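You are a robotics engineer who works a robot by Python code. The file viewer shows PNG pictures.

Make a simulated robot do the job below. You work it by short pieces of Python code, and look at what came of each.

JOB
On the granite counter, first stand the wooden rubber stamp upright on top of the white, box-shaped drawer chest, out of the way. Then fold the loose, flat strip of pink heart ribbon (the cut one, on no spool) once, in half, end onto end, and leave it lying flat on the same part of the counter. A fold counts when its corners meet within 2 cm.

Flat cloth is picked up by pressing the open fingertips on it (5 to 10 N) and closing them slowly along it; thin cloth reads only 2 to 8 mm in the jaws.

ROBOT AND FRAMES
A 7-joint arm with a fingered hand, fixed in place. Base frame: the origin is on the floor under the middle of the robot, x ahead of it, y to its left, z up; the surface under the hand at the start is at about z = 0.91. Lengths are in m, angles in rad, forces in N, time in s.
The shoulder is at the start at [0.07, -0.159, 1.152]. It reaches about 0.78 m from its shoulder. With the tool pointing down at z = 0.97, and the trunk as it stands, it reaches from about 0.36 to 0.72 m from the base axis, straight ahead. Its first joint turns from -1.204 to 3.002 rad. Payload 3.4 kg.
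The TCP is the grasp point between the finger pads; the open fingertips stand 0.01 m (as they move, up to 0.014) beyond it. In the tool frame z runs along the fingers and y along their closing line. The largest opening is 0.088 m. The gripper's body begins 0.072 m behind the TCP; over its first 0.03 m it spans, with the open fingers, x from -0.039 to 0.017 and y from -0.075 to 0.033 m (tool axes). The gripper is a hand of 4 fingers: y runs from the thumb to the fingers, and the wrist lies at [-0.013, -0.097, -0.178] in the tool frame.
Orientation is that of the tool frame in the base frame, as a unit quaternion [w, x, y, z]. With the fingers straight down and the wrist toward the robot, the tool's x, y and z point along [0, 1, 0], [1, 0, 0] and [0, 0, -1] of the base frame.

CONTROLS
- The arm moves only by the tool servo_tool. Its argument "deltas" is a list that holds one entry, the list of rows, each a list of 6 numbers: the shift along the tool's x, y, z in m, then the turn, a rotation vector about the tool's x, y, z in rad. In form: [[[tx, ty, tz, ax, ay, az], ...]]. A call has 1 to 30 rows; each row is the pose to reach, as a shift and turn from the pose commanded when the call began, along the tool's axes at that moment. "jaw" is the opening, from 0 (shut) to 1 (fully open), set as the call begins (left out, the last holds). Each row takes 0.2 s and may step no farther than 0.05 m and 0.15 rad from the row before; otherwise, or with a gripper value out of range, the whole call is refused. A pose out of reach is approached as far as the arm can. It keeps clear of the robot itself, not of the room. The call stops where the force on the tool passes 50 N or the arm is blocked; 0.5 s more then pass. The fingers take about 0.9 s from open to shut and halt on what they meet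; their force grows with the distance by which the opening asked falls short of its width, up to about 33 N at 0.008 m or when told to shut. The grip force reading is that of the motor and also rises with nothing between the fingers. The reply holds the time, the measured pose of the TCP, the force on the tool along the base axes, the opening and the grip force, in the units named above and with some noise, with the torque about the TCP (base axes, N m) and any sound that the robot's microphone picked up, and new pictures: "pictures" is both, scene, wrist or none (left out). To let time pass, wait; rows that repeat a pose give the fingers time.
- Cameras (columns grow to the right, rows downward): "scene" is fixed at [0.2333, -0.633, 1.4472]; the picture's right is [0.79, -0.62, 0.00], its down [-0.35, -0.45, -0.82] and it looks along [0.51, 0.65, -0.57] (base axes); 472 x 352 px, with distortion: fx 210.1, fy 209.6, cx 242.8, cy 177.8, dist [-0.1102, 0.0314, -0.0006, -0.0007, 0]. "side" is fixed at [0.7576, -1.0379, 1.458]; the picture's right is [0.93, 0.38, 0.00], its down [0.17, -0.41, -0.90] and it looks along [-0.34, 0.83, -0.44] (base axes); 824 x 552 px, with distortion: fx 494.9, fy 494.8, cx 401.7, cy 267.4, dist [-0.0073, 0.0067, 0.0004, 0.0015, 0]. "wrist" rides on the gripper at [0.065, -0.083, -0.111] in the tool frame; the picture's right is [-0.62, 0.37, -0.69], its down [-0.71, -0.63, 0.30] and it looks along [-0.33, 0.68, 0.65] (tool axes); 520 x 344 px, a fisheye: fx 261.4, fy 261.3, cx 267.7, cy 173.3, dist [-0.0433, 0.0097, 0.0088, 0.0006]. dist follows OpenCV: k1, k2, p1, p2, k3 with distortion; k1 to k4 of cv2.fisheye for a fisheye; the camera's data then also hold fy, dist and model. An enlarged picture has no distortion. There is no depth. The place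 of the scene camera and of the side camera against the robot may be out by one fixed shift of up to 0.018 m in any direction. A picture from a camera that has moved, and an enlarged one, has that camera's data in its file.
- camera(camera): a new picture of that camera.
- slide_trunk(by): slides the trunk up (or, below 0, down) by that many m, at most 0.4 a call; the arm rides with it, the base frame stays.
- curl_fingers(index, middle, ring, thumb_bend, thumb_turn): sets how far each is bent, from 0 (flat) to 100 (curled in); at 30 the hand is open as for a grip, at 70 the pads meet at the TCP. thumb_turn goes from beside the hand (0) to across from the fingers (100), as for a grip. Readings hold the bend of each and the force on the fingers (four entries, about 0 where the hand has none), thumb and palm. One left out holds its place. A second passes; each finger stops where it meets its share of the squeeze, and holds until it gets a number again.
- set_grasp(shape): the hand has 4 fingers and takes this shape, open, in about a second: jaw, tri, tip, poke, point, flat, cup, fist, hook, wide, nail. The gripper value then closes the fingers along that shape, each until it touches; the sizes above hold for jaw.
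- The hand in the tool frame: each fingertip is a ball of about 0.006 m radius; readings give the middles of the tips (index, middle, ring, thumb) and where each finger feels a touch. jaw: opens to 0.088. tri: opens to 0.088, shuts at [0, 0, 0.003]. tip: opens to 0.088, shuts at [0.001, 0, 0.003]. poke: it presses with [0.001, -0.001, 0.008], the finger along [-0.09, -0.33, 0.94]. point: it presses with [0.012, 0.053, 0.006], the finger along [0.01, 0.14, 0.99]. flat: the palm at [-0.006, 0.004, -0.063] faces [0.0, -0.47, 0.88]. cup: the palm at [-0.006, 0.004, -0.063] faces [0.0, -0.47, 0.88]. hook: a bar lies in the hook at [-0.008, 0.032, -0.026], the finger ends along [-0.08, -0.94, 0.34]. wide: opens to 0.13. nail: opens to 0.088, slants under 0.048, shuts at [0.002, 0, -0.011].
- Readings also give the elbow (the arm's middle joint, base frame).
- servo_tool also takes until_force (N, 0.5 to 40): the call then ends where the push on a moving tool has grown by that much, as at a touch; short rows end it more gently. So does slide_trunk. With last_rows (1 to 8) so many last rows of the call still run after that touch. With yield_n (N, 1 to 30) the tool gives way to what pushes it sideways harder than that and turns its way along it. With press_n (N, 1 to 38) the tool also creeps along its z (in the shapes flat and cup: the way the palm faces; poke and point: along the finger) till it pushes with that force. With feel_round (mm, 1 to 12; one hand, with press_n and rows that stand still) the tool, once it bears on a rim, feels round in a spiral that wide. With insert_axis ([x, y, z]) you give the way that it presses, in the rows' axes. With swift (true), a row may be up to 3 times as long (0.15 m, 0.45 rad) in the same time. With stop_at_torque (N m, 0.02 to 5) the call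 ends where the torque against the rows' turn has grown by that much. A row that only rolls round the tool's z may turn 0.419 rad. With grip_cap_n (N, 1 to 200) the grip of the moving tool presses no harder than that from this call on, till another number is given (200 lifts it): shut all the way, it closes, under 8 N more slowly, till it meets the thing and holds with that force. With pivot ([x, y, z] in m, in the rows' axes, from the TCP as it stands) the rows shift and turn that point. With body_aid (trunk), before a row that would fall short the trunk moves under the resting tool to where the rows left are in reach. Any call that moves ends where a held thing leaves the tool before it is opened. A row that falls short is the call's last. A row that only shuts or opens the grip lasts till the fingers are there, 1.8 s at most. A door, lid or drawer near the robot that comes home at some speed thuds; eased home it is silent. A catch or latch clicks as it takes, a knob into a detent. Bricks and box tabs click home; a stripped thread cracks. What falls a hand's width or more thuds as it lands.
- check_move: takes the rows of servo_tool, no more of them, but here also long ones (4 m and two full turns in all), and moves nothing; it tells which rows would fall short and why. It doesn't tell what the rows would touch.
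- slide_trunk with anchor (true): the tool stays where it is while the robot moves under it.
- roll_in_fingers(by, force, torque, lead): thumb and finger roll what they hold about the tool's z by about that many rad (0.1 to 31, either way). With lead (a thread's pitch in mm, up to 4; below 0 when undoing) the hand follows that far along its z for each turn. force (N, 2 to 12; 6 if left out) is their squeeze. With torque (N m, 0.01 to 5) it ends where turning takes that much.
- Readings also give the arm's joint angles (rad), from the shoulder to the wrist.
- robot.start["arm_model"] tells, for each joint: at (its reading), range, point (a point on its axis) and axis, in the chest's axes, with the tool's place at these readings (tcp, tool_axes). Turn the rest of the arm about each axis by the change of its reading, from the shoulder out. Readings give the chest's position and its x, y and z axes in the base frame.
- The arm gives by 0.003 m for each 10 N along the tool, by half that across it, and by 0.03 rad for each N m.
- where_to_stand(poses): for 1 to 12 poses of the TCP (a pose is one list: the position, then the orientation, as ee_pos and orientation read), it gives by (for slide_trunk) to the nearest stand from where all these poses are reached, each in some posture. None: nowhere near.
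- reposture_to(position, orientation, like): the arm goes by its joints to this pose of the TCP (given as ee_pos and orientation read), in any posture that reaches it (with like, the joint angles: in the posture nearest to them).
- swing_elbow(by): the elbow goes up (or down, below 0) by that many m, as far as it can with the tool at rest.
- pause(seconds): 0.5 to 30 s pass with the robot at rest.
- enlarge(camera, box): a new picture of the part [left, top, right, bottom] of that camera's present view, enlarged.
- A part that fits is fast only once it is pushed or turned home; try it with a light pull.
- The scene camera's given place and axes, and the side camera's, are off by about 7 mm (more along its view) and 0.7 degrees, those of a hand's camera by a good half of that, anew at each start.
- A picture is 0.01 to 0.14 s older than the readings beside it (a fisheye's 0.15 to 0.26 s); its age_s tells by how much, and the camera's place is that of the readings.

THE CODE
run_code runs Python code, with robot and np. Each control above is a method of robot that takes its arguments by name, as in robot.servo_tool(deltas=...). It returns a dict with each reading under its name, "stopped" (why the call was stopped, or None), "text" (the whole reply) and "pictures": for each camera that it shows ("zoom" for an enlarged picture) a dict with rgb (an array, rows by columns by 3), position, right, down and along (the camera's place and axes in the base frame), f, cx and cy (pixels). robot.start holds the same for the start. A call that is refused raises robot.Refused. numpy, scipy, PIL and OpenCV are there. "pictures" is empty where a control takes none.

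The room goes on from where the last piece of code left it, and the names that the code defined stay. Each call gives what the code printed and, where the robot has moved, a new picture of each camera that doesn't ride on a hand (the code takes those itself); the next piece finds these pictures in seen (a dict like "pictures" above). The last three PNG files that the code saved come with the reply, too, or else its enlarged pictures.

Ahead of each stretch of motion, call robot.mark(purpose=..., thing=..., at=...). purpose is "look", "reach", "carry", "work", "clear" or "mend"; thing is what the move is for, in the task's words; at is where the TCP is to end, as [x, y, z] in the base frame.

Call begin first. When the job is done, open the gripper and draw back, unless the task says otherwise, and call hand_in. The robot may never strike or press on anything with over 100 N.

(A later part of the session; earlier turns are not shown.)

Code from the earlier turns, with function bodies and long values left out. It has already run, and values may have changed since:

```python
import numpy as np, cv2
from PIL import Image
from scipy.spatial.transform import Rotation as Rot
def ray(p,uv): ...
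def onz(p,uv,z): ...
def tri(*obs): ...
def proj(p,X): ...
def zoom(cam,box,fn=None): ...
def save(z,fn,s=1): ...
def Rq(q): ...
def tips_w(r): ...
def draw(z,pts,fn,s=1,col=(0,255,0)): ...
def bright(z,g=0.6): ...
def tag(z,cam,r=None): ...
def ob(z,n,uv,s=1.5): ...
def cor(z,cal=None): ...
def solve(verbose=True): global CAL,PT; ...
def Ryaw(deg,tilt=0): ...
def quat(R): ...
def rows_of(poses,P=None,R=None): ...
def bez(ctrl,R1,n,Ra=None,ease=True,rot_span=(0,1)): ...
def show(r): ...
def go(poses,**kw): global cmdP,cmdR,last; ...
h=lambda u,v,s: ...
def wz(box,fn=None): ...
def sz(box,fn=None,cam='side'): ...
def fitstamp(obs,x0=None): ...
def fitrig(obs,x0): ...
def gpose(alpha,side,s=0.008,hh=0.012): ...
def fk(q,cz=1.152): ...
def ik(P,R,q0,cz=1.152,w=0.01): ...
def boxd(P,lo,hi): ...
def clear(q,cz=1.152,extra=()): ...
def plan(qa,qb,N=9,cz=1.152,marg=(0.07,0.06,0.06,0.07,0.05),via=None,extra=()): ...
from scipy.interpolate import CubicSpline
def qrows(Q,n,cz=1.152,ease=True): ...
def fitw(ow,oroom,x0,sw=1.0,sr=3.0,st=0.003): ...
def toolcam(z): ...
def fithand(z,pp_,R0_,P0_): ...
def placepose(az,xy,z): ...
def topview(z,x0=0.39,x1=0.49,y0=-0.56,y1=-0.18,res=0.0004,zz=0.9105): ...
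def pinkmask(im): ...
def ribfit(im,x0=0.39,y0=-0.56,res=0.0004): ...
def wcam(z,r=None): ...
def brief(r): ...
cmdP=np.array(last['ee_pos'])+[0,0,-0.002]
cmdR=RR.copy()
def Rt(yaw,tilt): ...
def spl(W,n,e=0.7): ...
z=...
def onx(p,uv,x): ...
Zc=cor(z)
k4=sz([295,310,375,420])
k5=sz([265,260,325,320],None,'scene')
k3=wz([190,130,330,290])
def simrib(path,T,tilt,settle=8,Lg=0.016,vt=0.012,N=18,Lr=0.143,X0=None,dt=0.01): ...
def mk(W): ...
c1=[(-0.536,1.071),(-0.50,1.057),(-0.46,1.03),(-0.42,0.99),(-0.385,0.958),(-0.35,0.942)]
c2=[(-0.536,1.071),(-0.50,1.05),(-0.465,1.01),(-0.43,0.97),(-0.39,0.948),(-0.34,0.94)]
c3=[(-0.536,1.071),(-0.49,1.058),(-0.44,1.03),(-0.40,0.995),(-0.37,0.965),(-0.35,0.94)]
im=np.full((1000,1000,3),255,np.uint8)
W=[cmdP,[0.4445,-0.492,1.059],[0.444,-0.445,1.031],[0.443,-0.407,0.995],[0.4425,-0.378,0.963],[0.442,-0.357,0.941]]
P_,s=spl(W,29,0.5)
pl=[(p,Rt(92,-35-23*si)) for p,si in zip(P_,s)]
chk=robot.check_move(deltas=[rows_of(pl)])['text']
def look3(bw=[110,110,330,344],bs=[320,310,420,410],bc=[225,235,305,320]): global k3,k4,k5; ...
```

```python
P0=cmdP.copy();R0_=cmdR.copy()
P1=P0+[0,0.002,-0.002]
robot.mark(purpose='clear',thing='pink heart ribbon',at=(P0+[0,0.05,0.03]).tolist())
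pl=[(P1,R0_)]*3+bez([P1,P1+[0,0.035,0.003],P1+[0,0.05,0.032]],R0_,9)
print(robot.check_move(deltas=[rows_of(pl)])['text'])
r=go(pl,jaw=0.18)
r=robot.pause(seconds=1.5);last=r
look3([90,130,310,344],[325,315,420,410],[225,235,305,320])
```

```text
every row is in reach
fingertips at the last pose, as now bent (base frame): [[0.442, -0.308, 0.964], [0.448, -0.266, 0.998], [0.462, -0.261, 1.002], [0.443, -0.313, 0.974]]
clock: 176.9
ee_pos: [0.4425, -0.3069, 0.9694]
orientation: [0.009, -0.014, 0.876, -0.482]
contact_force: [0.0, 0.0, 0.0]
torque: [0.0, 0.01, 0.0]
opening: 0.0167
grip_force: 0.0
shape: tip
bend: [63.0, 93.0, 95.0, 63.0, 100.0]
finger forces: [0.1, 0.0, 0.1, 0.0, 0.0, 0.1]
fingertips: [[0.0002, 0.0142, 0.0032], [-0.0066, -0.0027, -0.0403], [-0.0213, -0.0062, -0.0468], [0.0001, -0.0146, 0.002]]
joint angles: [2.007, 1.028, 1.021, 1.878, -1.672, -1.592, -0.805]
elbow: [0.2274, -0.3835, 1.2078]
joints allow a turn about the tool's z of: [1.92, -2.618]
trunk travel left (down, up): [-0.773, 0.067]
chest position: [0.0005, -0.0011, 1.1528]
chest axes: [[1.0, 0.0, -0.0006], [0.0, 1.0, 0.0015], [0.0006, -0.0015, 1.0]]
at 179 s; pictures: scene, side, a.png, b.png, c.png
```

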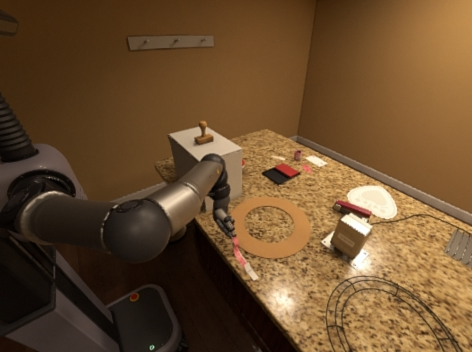

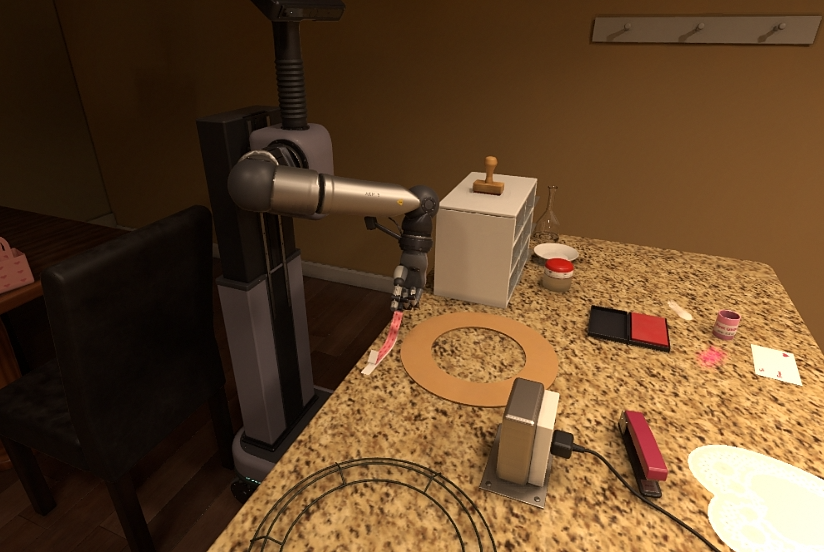

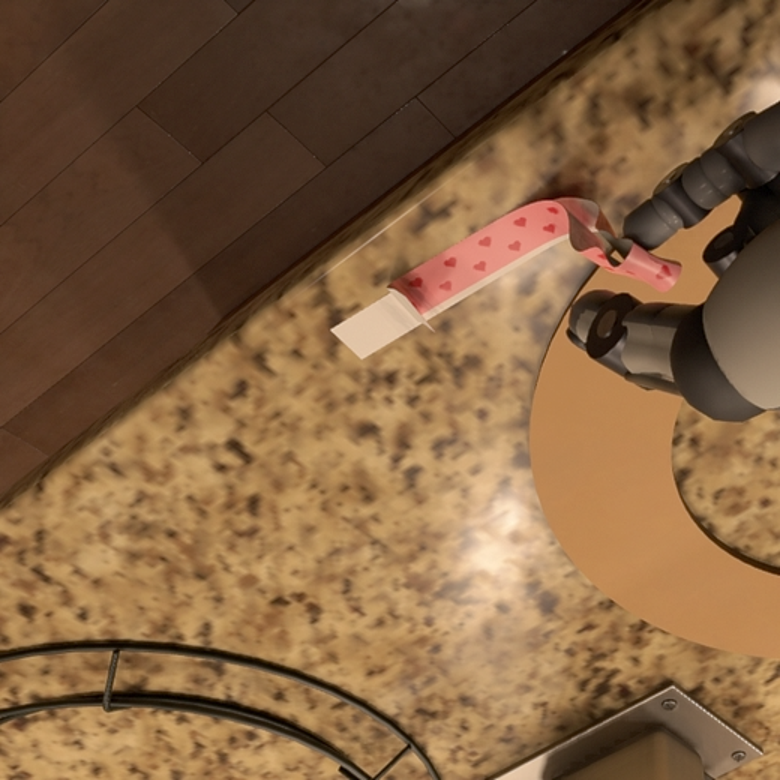

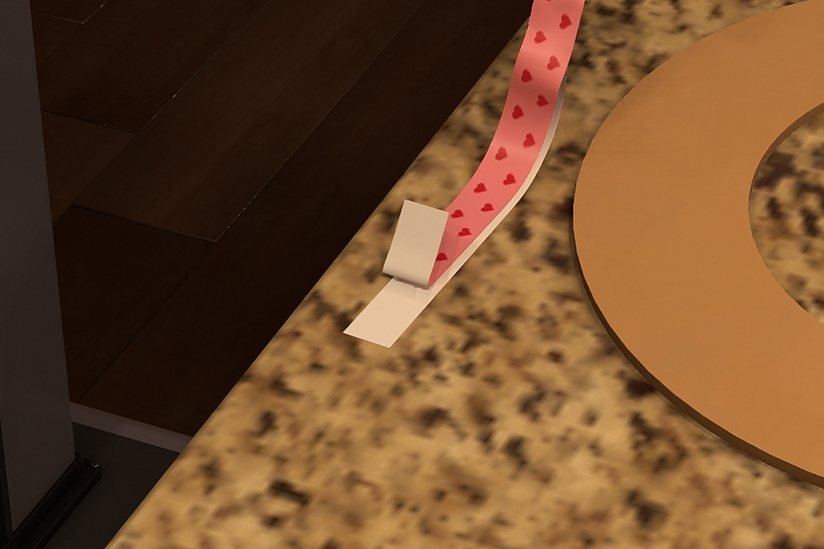

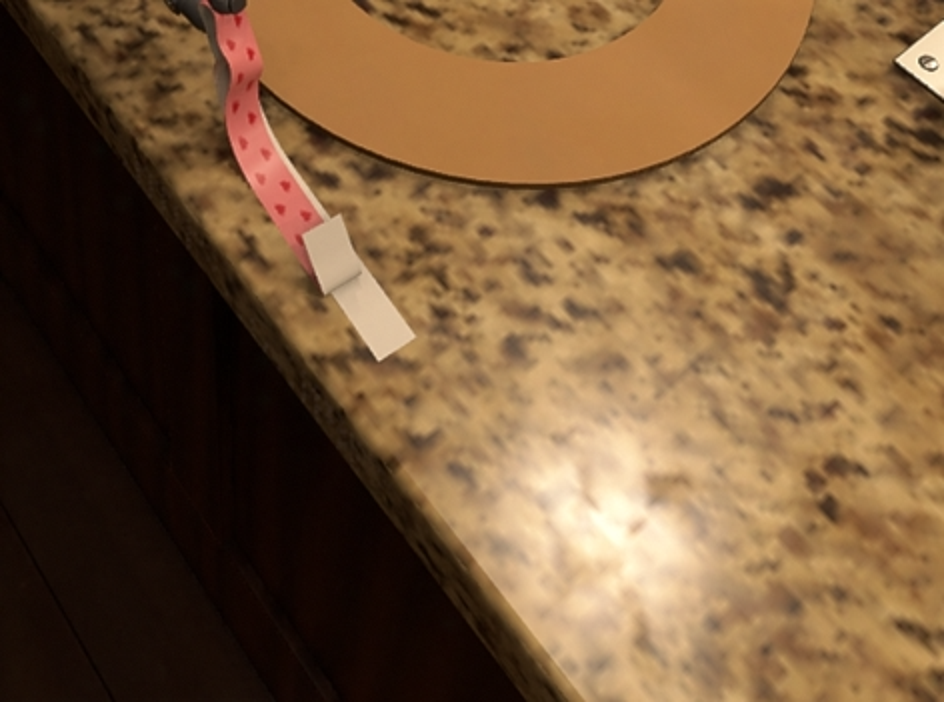

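```python
k3=wz([215,175,305,255]);save(bright(k3,0.7),'a.png',2)
k4=sz([375,285,425,345]);save(bright(k4,0.7),'b.png')
k5=sz([213,218,258,263],None,'scene');save(bright(k5,0.7),'c.png',2)
```

```text
at 179 s; pictures: a.png, b.png, c.png
```

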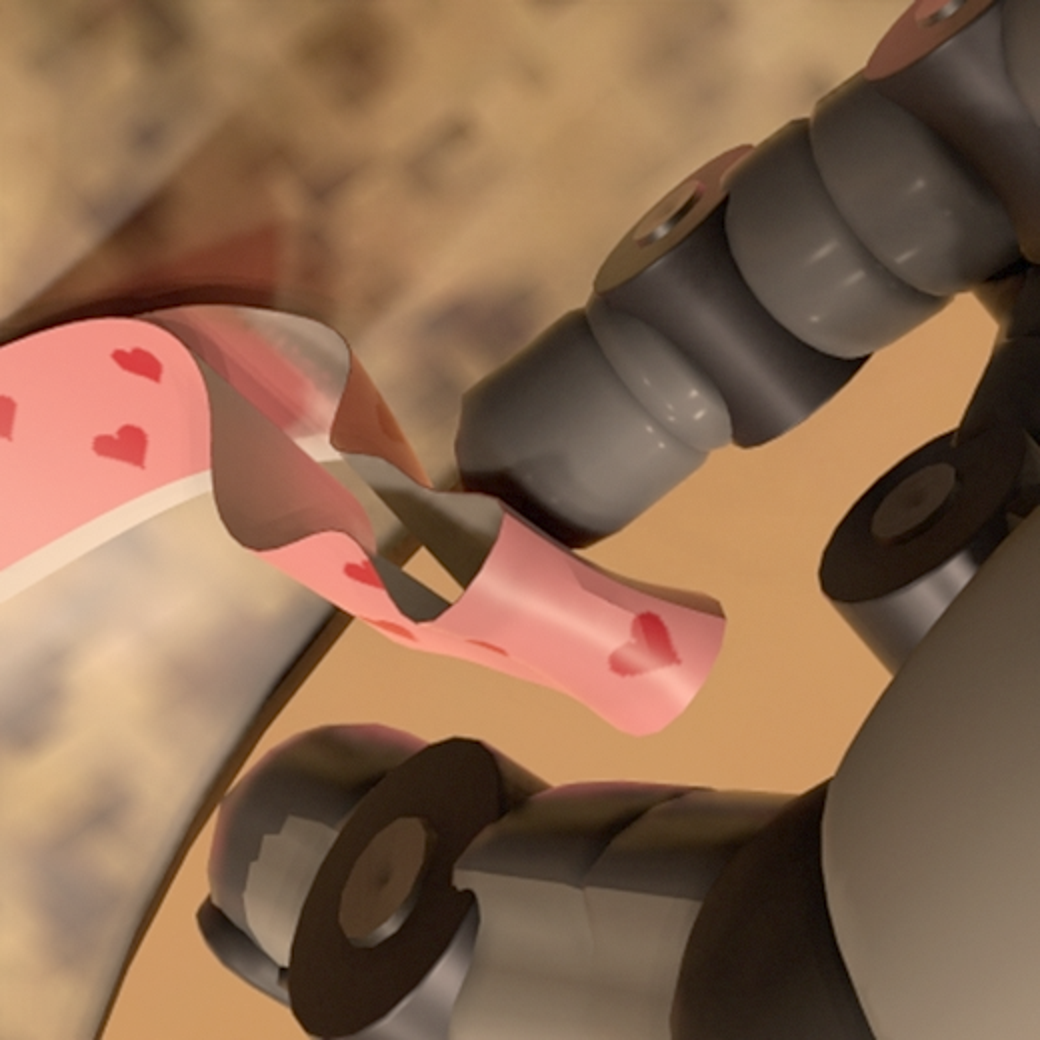

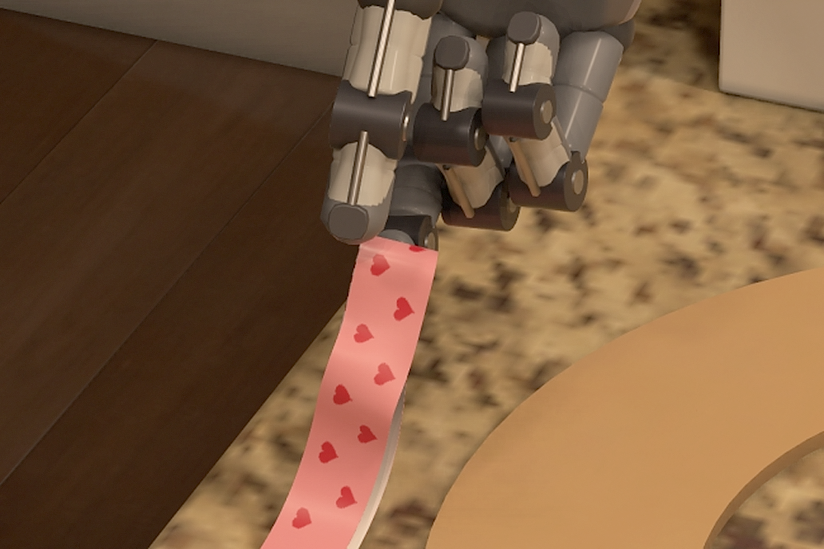

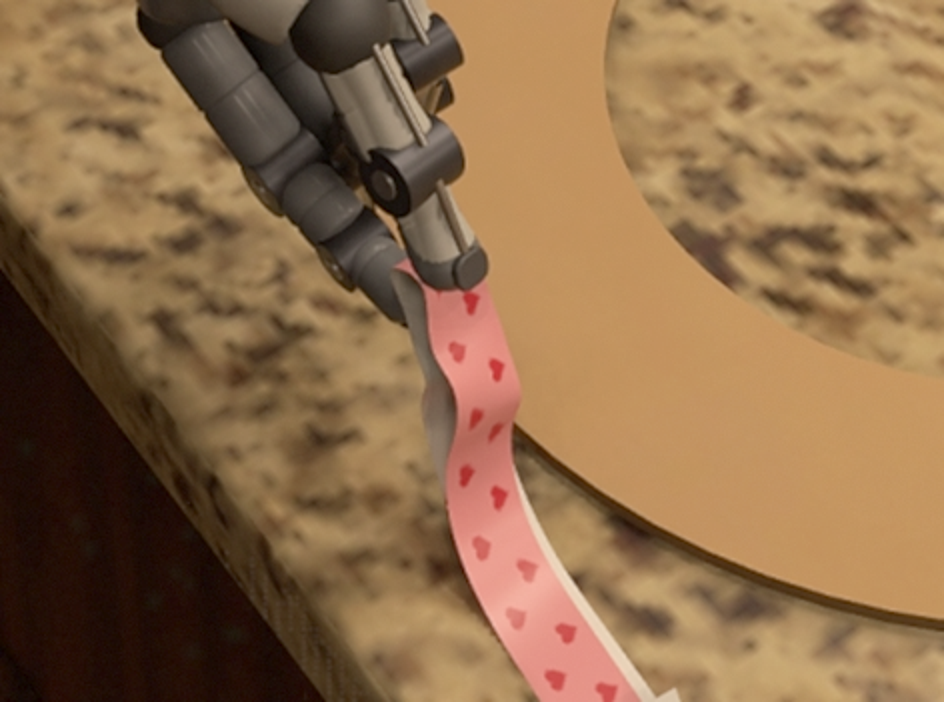

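```python
P0=cmdP.copy();R0_=cmdR.copy()
RH=Rt(86,-30);IT=np.array([0.0002,0.037,0.004])
HOV=np.array([0.438,-0.372,0.962])-RH@IT;print(HOV)
W=[P0,P0+[0.004,0.006,-0.001],P0+[0.02,0.008,0.003],P0+[0.027,-0.005,0.03],P0+[0.018,-0.045,0.045],HOV+[0.002,0.012,0.012],HOV]
P_,s=spl(W,16,0.5)
pl=[(P0,R0_)]+[(p,Rt(92-6*np.clip((si-0.2)/0.8,0,1),-58+28*np.clip((si-0.2)/0.8,0,1))) for p,si in zip(P_,s)]
print(np.array([p+R@IT for p,R in pl]))
chk=robot.check_move(deltas=[rows_of(pl)])['text'];print(chk)
q=np.array(last['joint angles']);mn=[]
for p,R in pl:
    q,e=ik(p,R,q,1.152,0.01);mn.append(clear(q))
print(np.min(mn,0))
```

```text
[ 0.4361 -0.402   0.984 ]
[[ 0.4412 -0.2888  0.9375]
 [ 0.4443 -0.2837  0.9366]
 [ 0.4508 -0.2804  0.9368]
 [ 0.46   -0.2806  0.9397]
 [ 0.4666 -0.283   0.947 ]
 [ 0.4689 -0.2862  0.9585]
 [ 0.4683 -0.2922  0.9705]
 [ 0.467  -0.3014  0.9796]
 [ 0.4648 -0.3125  0.9851]
 [ 0.4611 -0.3241  0.9873]
 [ 0.4558 -0.3346  0.9867]
 [ 0.4498 -0.3436  0.9839]
 [ 0.4446 -0.3514  0.9798]
 [ 0.4408 -0.3581  0.975 ]
 [ 0.4389 -0.3637  0.9701]
 [ 0.4382 -0.3683  0.9656]
 [ 0.438  -0.372   0.962 ]]
every row is in reach
fingertips at the last pose, as now bent (base frame): [[0.438, -0.394, 0.973], [0.445, -0.387, 1.019], [0.459, -0.387, 1.027], [0.436, -0.418, 0.989]]
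[0.0007 0.0212 0.2949 0.2347 0.1978]
at 179 s; pictures: scene, side
```

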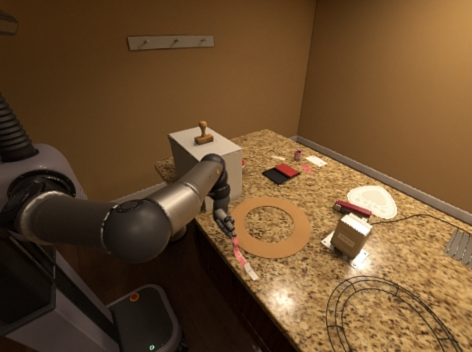

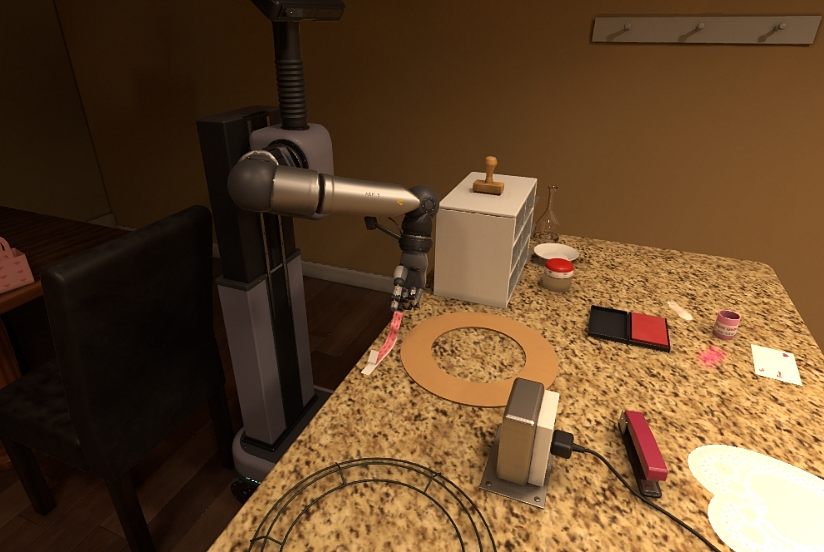

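```python
robot.mark(purpose='clear',thing='pink heart ribbon',at=pl[6][0].tolist())
r=go(pl[:7],jaw=0.7)
r=robot.pause(seconds=2);last=r
look3([90,130,310,344],[345,295,435,385],[205,215,275,290])
```

```text
clock: 181.3
ee_pos: [0.4697, -0.3123, 1.0026]
orientation: [0.003, -0.006, 0.895, -0.445]
contact_force: [1.1, 0.3, -0.1]
torque: [0.03, -0.02, -0.02]
opening: 0.0614
grip_force: 0.1
shape: tip
bend: [42.0, 93.0, 95.0, 41.0, 99.0]
finger forces: [0.1, 0.0, 0.0, 0.0, 0.1, 0.1]
fingertips: [[-0.0002, 0.037, 0.003], [-0.0066, -0.0027, -0.0403], [-0.0213, -0.0062, -0.0468], [0.0005, -0.0376, 0.003]]
joint angles: [2.053, 0.993, 1.059, 1.721, -1.557, -1.602, -0.93]
elbow: [0.227, -0.379, 1.2174]
joints allow a turn about the tool's z of: [3.491, -2.269]
trunk travel left (down, up): [-0.773, 0.067]
chest position: [0.0005, -0.0012, 1.1528]
chest axes: [[1.0, 0.0, -0.0005], [0.0, 1.0, 0.0015], [0.0005, -0.0015, 1.0]]
at 183 s; pictures: scene, side, a.png, b.png, c.png
```

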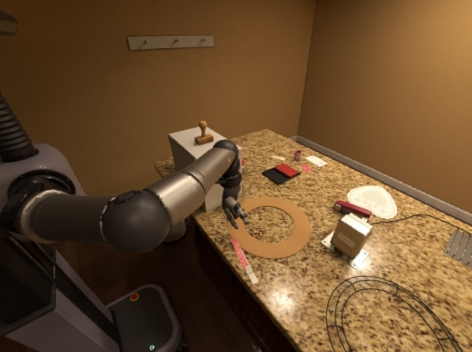

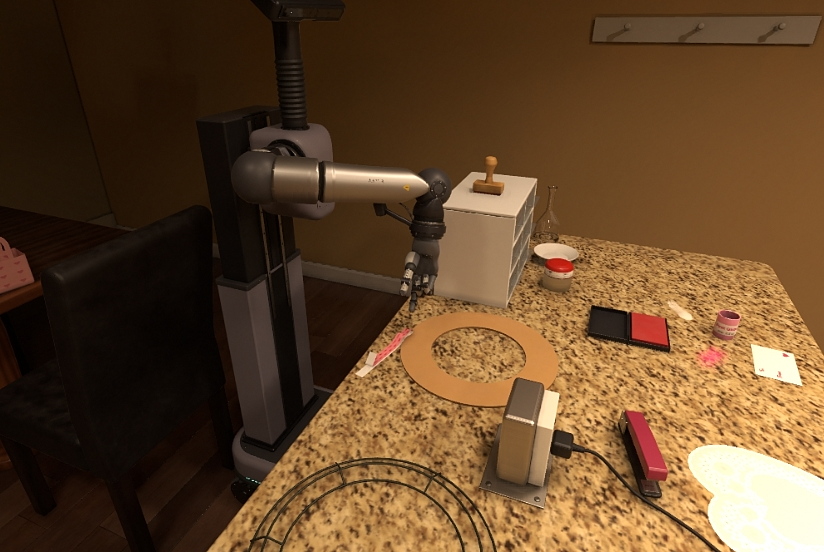

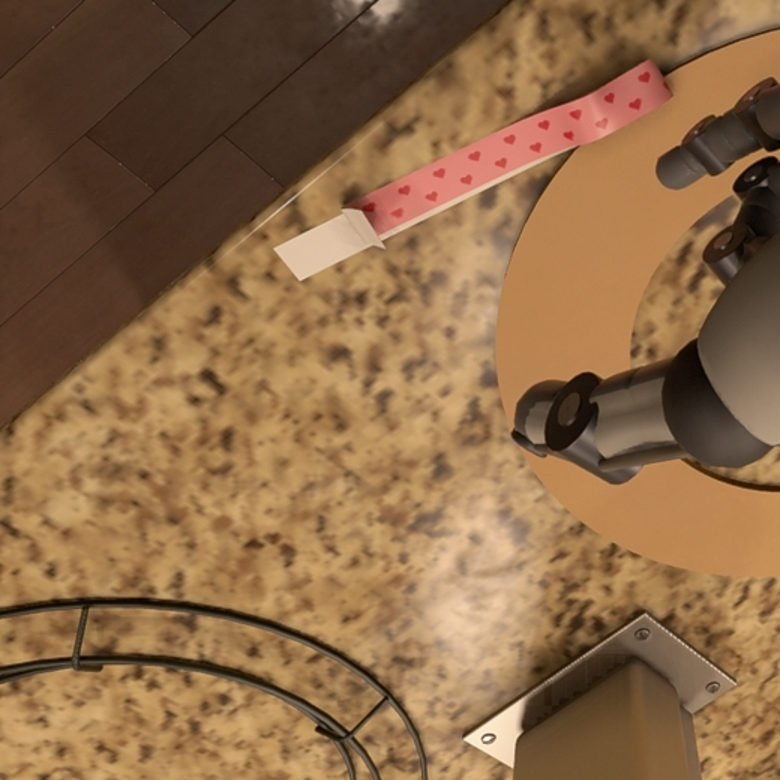

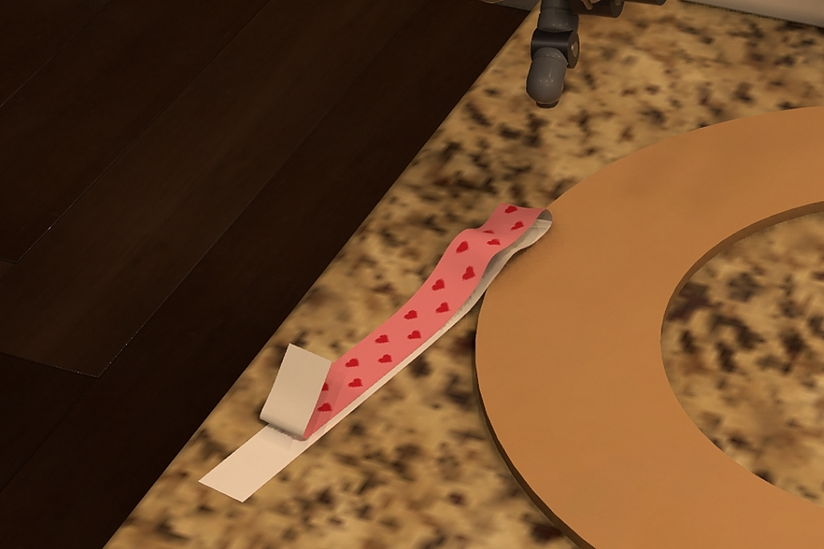

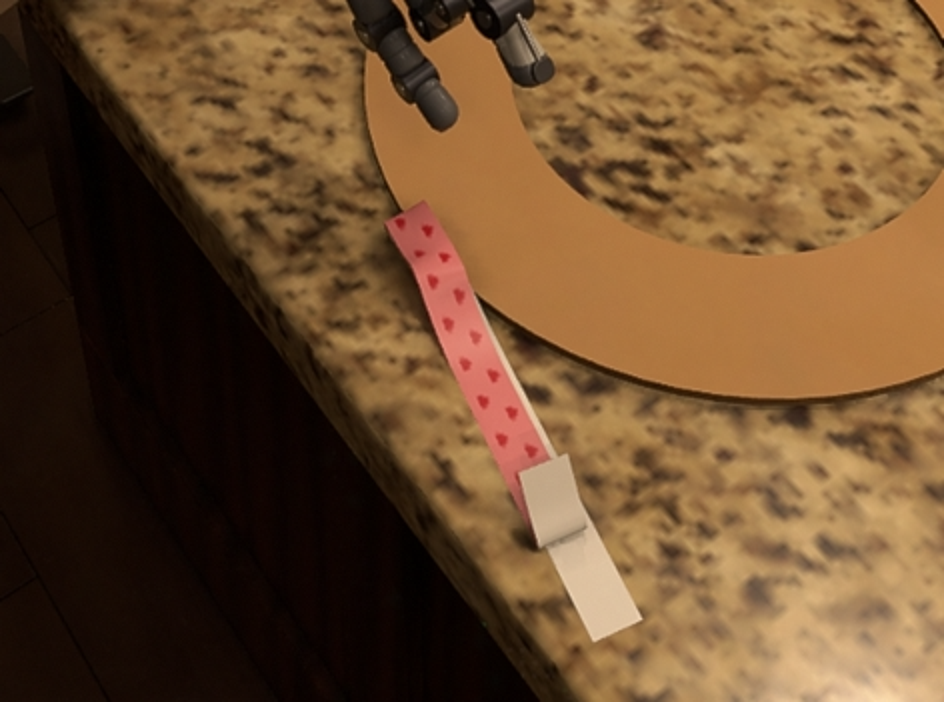

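```python
K3,K4,K5=wcam(k3),cor(k4),cor(k5)
for n,pw,ps_,pc in[('low end in',(274,248),(199,482),(594,642)),('low end out',(301,281),(242,502),(642,621)),('hook tip in',(360,210),(290,344),(519,472)),('hook tip out',(385,248),(331,362),(568,454)),('hook base in',None,(261,419),(539,548)),('hook base out',None,(304,439),(586,529)),('apex in',(651,60),(502,205),(386,222)),('apex out',(672,95),(551,213),(425,201)),('bump out',None,(500,241),(466,275))]:
    o=[(K4,ps_),(K5,h(*pc,2))]
    print(n,tri(*o), tri(*(o+[(K3,h(*pw,1.5))])) if pw else '')
Image.fromarray(np.vstack([topview(k4),topview(k5),topview(k3)])).save('a.png')
```

```text
low end in (array([ 0.4198, -0.4329,  0.9096]), [0.0002, 0.0002]) (array([ 0.4202, -0.4339,  0.9109]), [0.0005, 0.0011, 0.0009])
low end out (array([ 0.4349, -0.4364,  0.9097]), [0.0001, 0.0001]) (array([ 0.4356, -0.4374,  0.911 ]), [0.0004, 0.0013, 0.0013])
hook tip in (array([ 0.4271, -0.3877,  0.9287]), [0.0004, 0.0004]) (array([ 0.4275, -0.3889,  0.9302]), [0.0007, 0.0011, 0.0008])
hook tip out (array([ 0.4423, -0.3922,  0.9296]), [0.0003, 0.0003]) (array([ 0.4427, -0.3931,  0.9307]), [0.0005, 0.001, 0.0009])
hook base in (array([ 0.424 , -0.4019,  0.9109]), [0.0003, 0.0003]) 
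hook base out (array([ 0.4393, -0.4054,  0.9106]), [0.0001, 0.0001]) 
apex in (array([ 0.4509, -0.2817,  0.9185]), [0.0009, 0.0009]) (array([ 0.4518, -0.2817,  0.9188]), [0.0016, 0.0008, 0.0017])
apex out (array([ 0.4672, -0.282 ,  0.9191]), [0.0001, 0.0001]) (array([ 0.4675, -0.283 ,  0.92  ]), [0.0003, 0.0008, 0.0006])
bump out (array([ 0.4607, -0.3152,  0.9245]), [0.0034, 0.0034])
at 183 s; pictures: a.png
```

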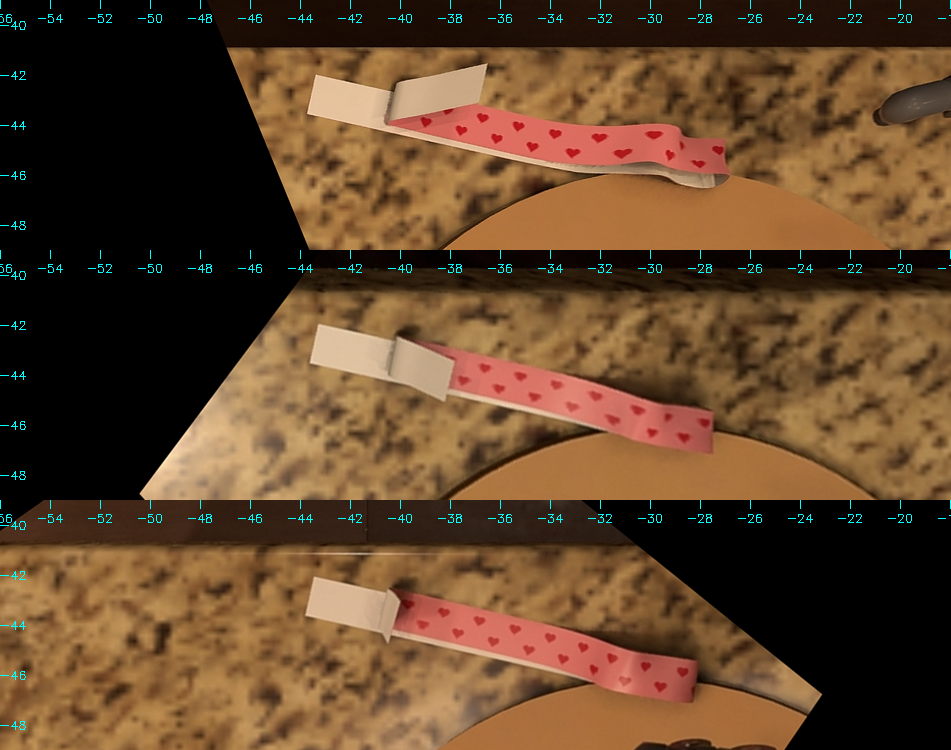

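```python
RH=Rt(81,-30);IT=np.array([-0.0002,0.037,0.003])
HB=np.array([0.4320,-0.4040]);dr=np.array([np.cos(np.radians(79)),np.sin(np.radians(79))])
def tipat(s_,z,R=None,lat=0.):
    R=RH if R is None else R
    return np.r_[HB+s_*dr+[lat,0],z]-R@IT
robot.mark(purpose='mend',thing='pink heart ribbon',at=tipat(0.008,0.920).tolist())
W=[cmdP,cmdP*0.5+tipat(0.036,0.975)*0.5+[0,0,0.004],tipat(0.036,0.95),tipat(0.031,0.932),tipat(0.027,0.9225)]
P_,s=spl(W,14,0.7);rv=Rot.from_matrix(cmdR.T@RH).as_rotvec()
pl=[(p,cmdR@Rot.from_rotvec(rv*min(1,si/0.7)).as_matrix()) for p,si in zip(P_,s)]
chk=robot.check_move(deltas=[rows_of(pl)])['text'];print(chk)
if chk.startswith('every row'):
    r=go(pl);print(tips_w(r)[[0,3]])
    look3([190,120,330,260],[345,320,415,385],[222,240,272,290])
```

```text
every row is in reach
fingertips at the last pose, as now bent (base frame): [[0.438, -0.38, 0.921], [0.443, -0.394, 0.979], [0.457, -0.395, 0.986], [0.428, -0.444, 0.959]]
clock: 186.6
ee_pos: [0.4319, -0.4088, 0.9414]
orientation: [-0.019, 0.075, 0.963, -0.256]
contact_force: [0.1, 0.1, 0.3]
torque: [0.0, -0.01, -0.01]
opening: 0.0614
grip_force: 0.2
shape: tip
bend: [42.0, 93.0, 95.0, 41.0, 99.0]
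finger forces: [0.0, 0.0, 0.0, 0.0, 0.0, 0.0]
fingertips: [[-0.0002, 0.037, 0.003], [-0.0066, -0.0027, -0.0403], [-0.0213, -0.0062, -0.0468], [0.0005, -0.0376, 0.003]]
joint angles: [1.99, 1.353, 1.059, 1.553, -1.363, -1.428, -1.257]
elbow: [0.1514, -0.4243, 1.1724]
joints allow a turn about the tool's z of: [3.665, -2.094]
trunk travel left (down, up): [-0.773, 0.067]
chest position: [0.0007, -0.0024, 1.1499]
chest axes: [[1.0, 0.0, -0.0004], [0.0, 1.0, 0.0019], [0.0004, -0.0019, 1.0]]
[[ 0.4369 -0.3786  0.9204]
 [ 0.4261 -0.4424  0.9575]]
at 187 s; pictures: scene, side, a.png, b.png, c.png
```

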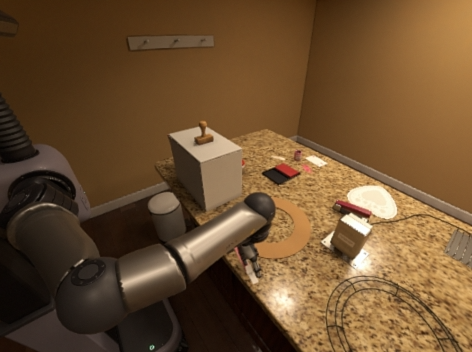

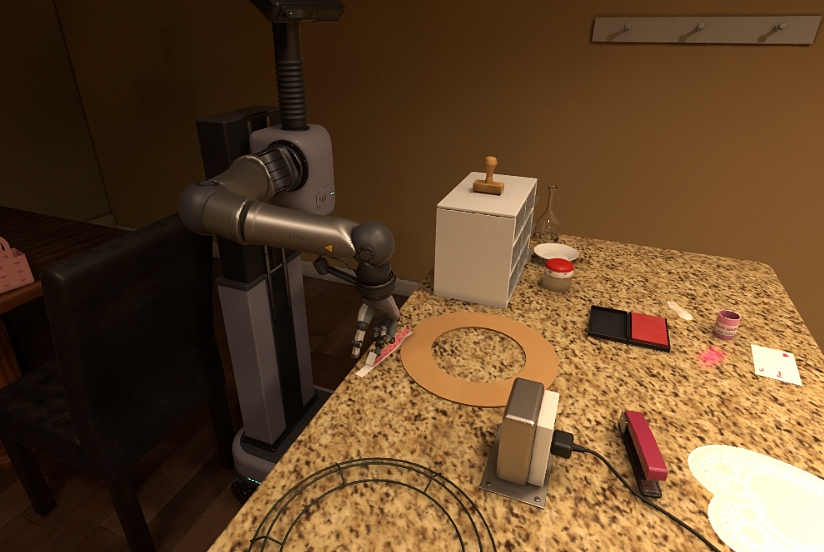

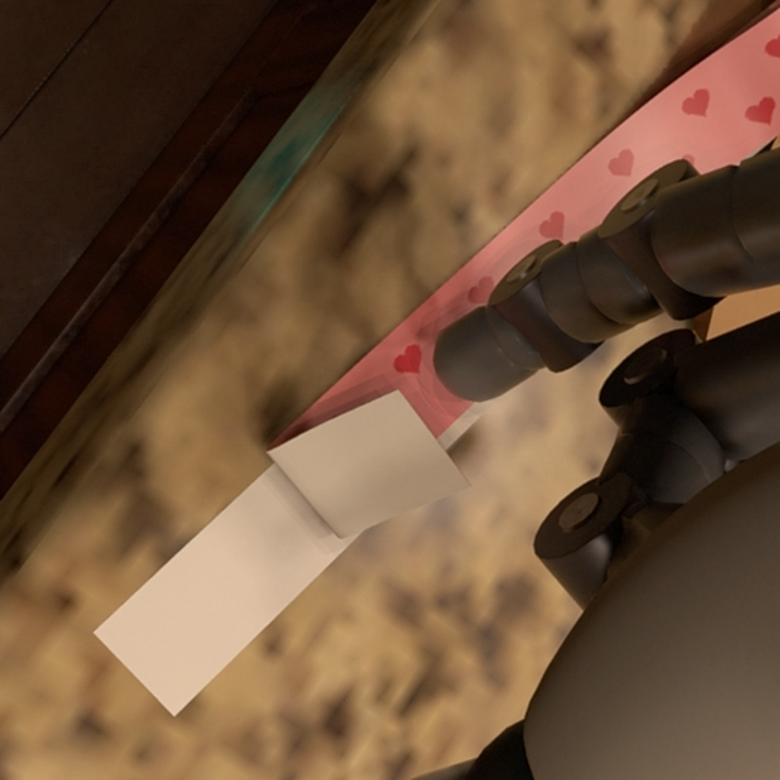

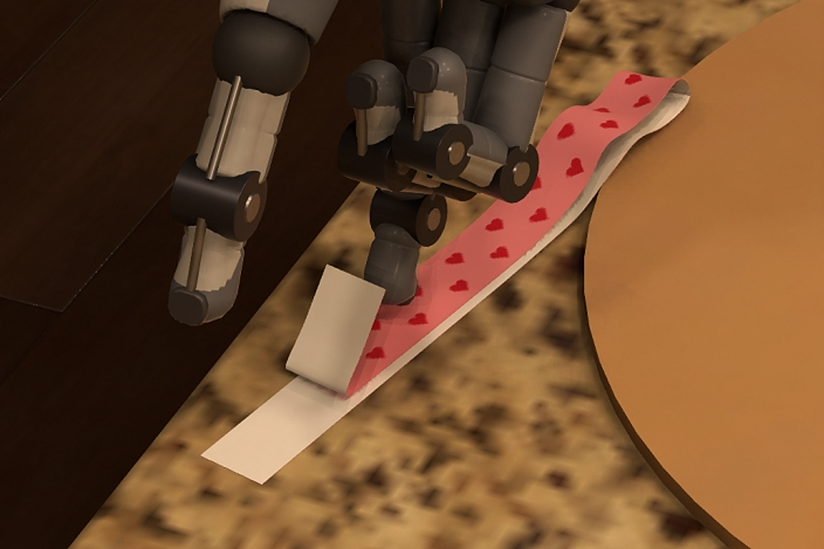

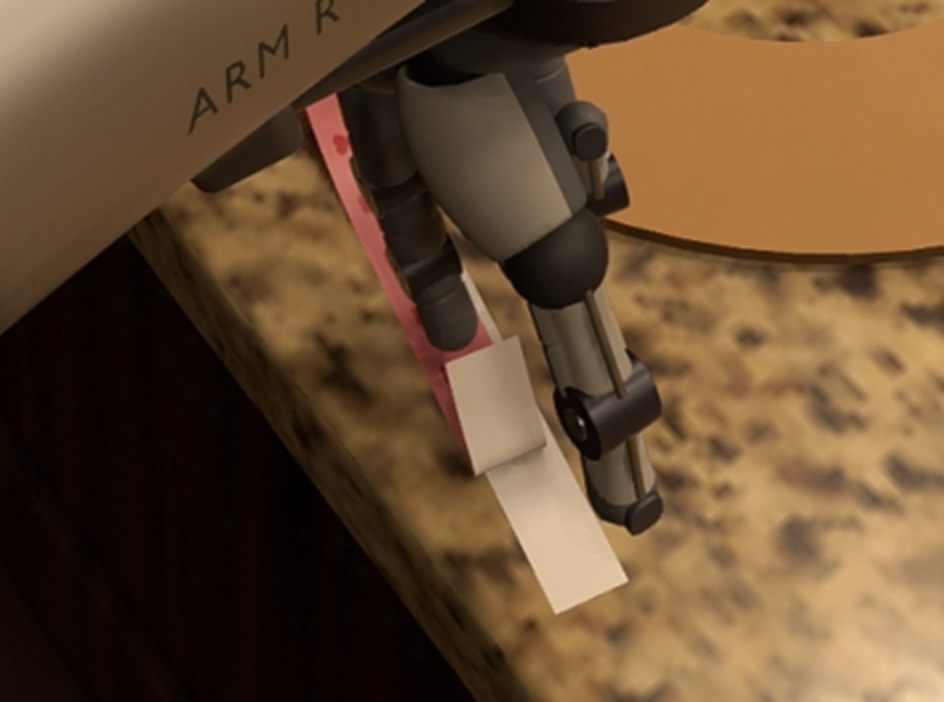

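```python
r=go([(tipat(s_,0.9225),RH) for s_ in(0.022,0.015,0.009,0.005)]);print(tips_w(r)[[0,3]])
look3([190,120,330,260],[340,325,410,390],[228,246,278,296])
```

```text
clock: 187.9
ee_pos: [0.428, -0.4303, 0.9415]
orientation: [-0.019, 0.075, 0.963, -0.256]
contact_force: [-0.3, 0.1, 0.1]
torque: [-0.02, 0.0, -0.03]
opening: 0.0614
grip_force: 0.0
shape: tip
bend: [42.0, 93.0, 95.0, 41.0, 99.0]
finger forces: [0.0, 0.1, 0.0, 0.0, 0.0, 0.0]
fingertips: [[-0.0002, 0.037, 0.003], [-0.0066, -0.0027, -0.0403], [-0.0213, -0.0062, -0.0468], [0.0005, -0.0376, 0.003]]
joint angles: [1.998, 1.374, 1.052, 1.506, -1.363, -1.443, -1.323]
elbow: [0.1517, -0.4279, 1.1713]
joints allow a turn about the tool's z of: [3.84, -1.92]
trunk travel left (down, up): [-0.773, 0.067]
chest position: [0.0007, -0.0024, 1.1499]
chest axes: [[1.0, 0.0, -0.0003], [0.0, 1.0, 0.0019], [0.0003, -0.0019, 1.0]]
[[ 0.433  -0.4001  0.9205]
 [ 0.4222 -0.4639  0.9576]]
at 188 s; pictures: scene, side, a.png, b.png, c.png
```

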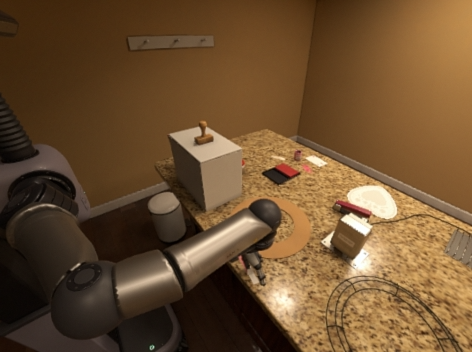

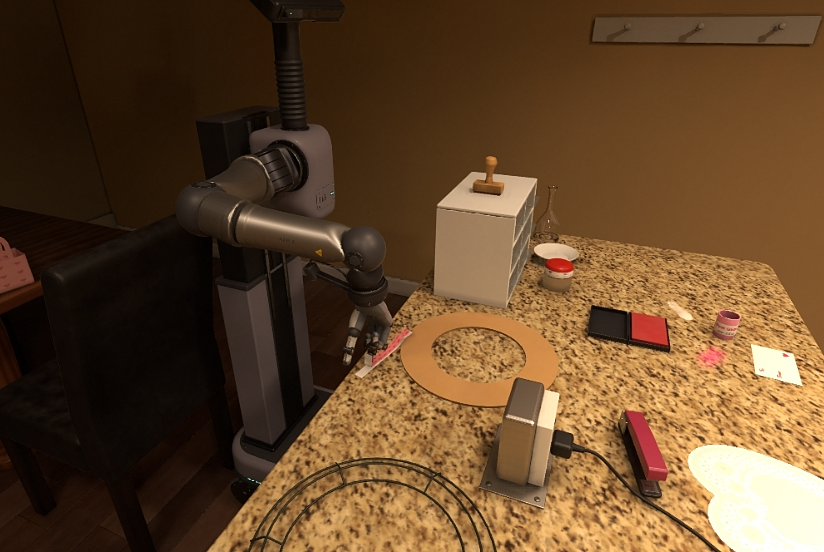

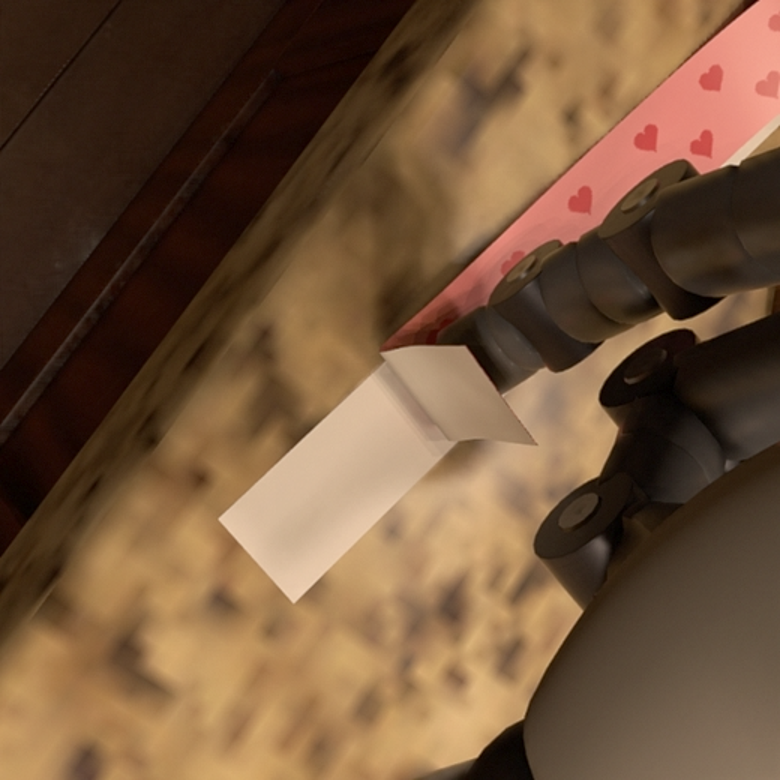

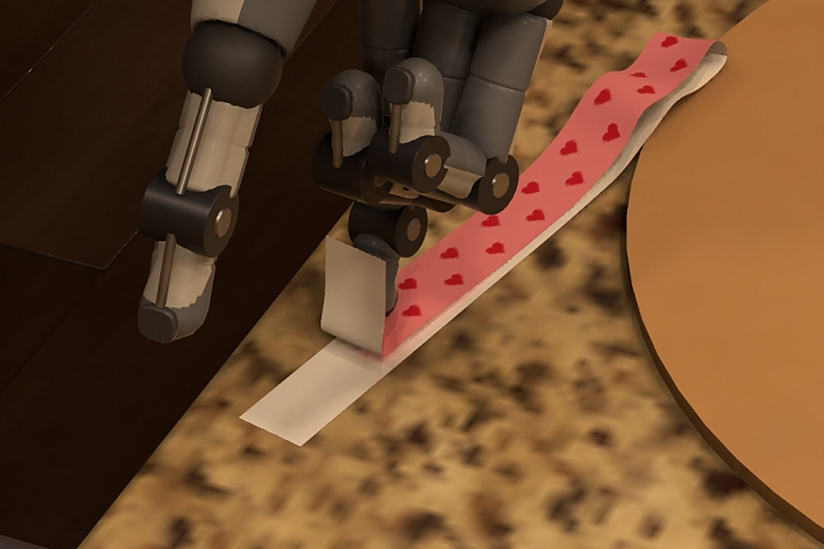

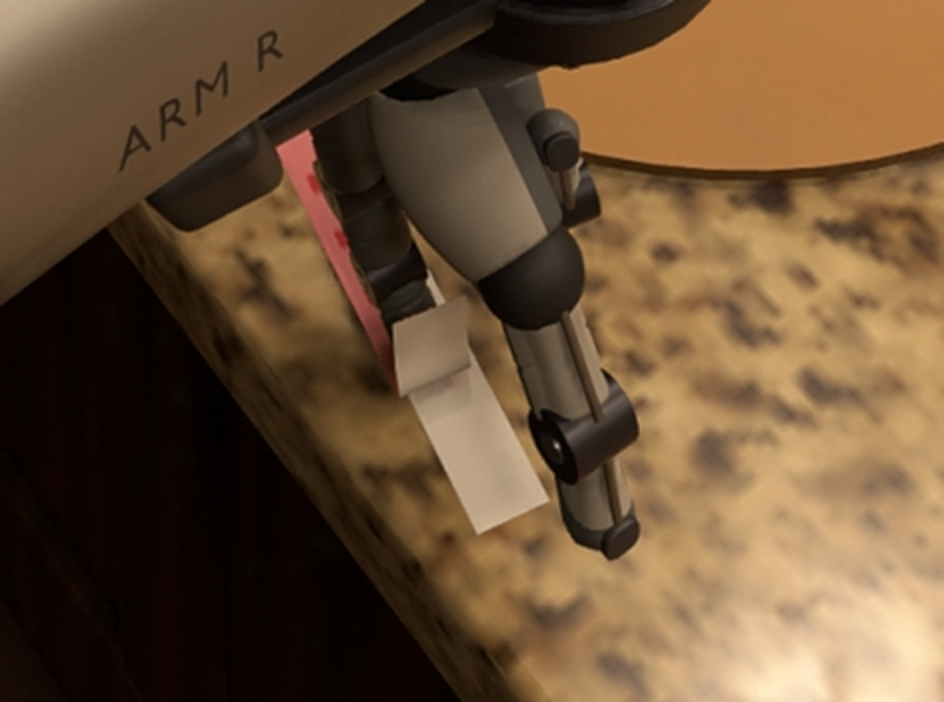

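```python
r=go([(tipat(s_,z),RH) for s_,z in((0.0065,0.926),(0.006,0.9295),(0.001,0.930),(-0.004,0.9285),(-0.008,0.926),(-0.011,0.923))]);print(tips_w(r)[[0,3]])
look3([190,120,330,260],[335,330,405,395],[228,246,278,296])
```

```text
clock: 189.7
ee_pos: [0.4239, -0.4466, 0.9434]
orientation: [-0.019, 0.075, 0.963, -0.256]
contact_force: [0.2, -0.6, 0.0]
torque: [0.03, 0.02, 0.01]
opening: 0.0614
grip_force: 0.1
shape: tip
bend: [42.0, 93.0, 95.0, 41.0, 99.0]
finger forces: [0.1, 0.0, 0.1, 0.0, 0.0, 0.0]
fingertips: [[-0.0002, 0.037, 0.003], [-0.0066, -0.0027, -0.0403], [-0.0213, -0.0062, -0.0468], [0.0005, -0.0376, 0.003]]
joint angles: [2.009, 1.391, 1.047, 1.471, -1.365, -1.457, -1.372]
elbow: [0.1451, -0.4333, 1.1686]
joints allow a turn about the tool's z of: [3.84, -1.92]
trunk travel left (down, up): [-0.773, 0.067]
chest position: [0.0007, -0.0024, 1.1499]
chest axes: [[1.0, 0.0, -0.0003], [0.0, 1.0, 0.0019], [0.0003, -0.0019, 1.0]]
[[ 0.4289 -0.4164  0.9224]
 [ 0.4181 -0.4802  0.9595]]
at 190 s; pictures: scene, side, a.png, b.png, c.png
```

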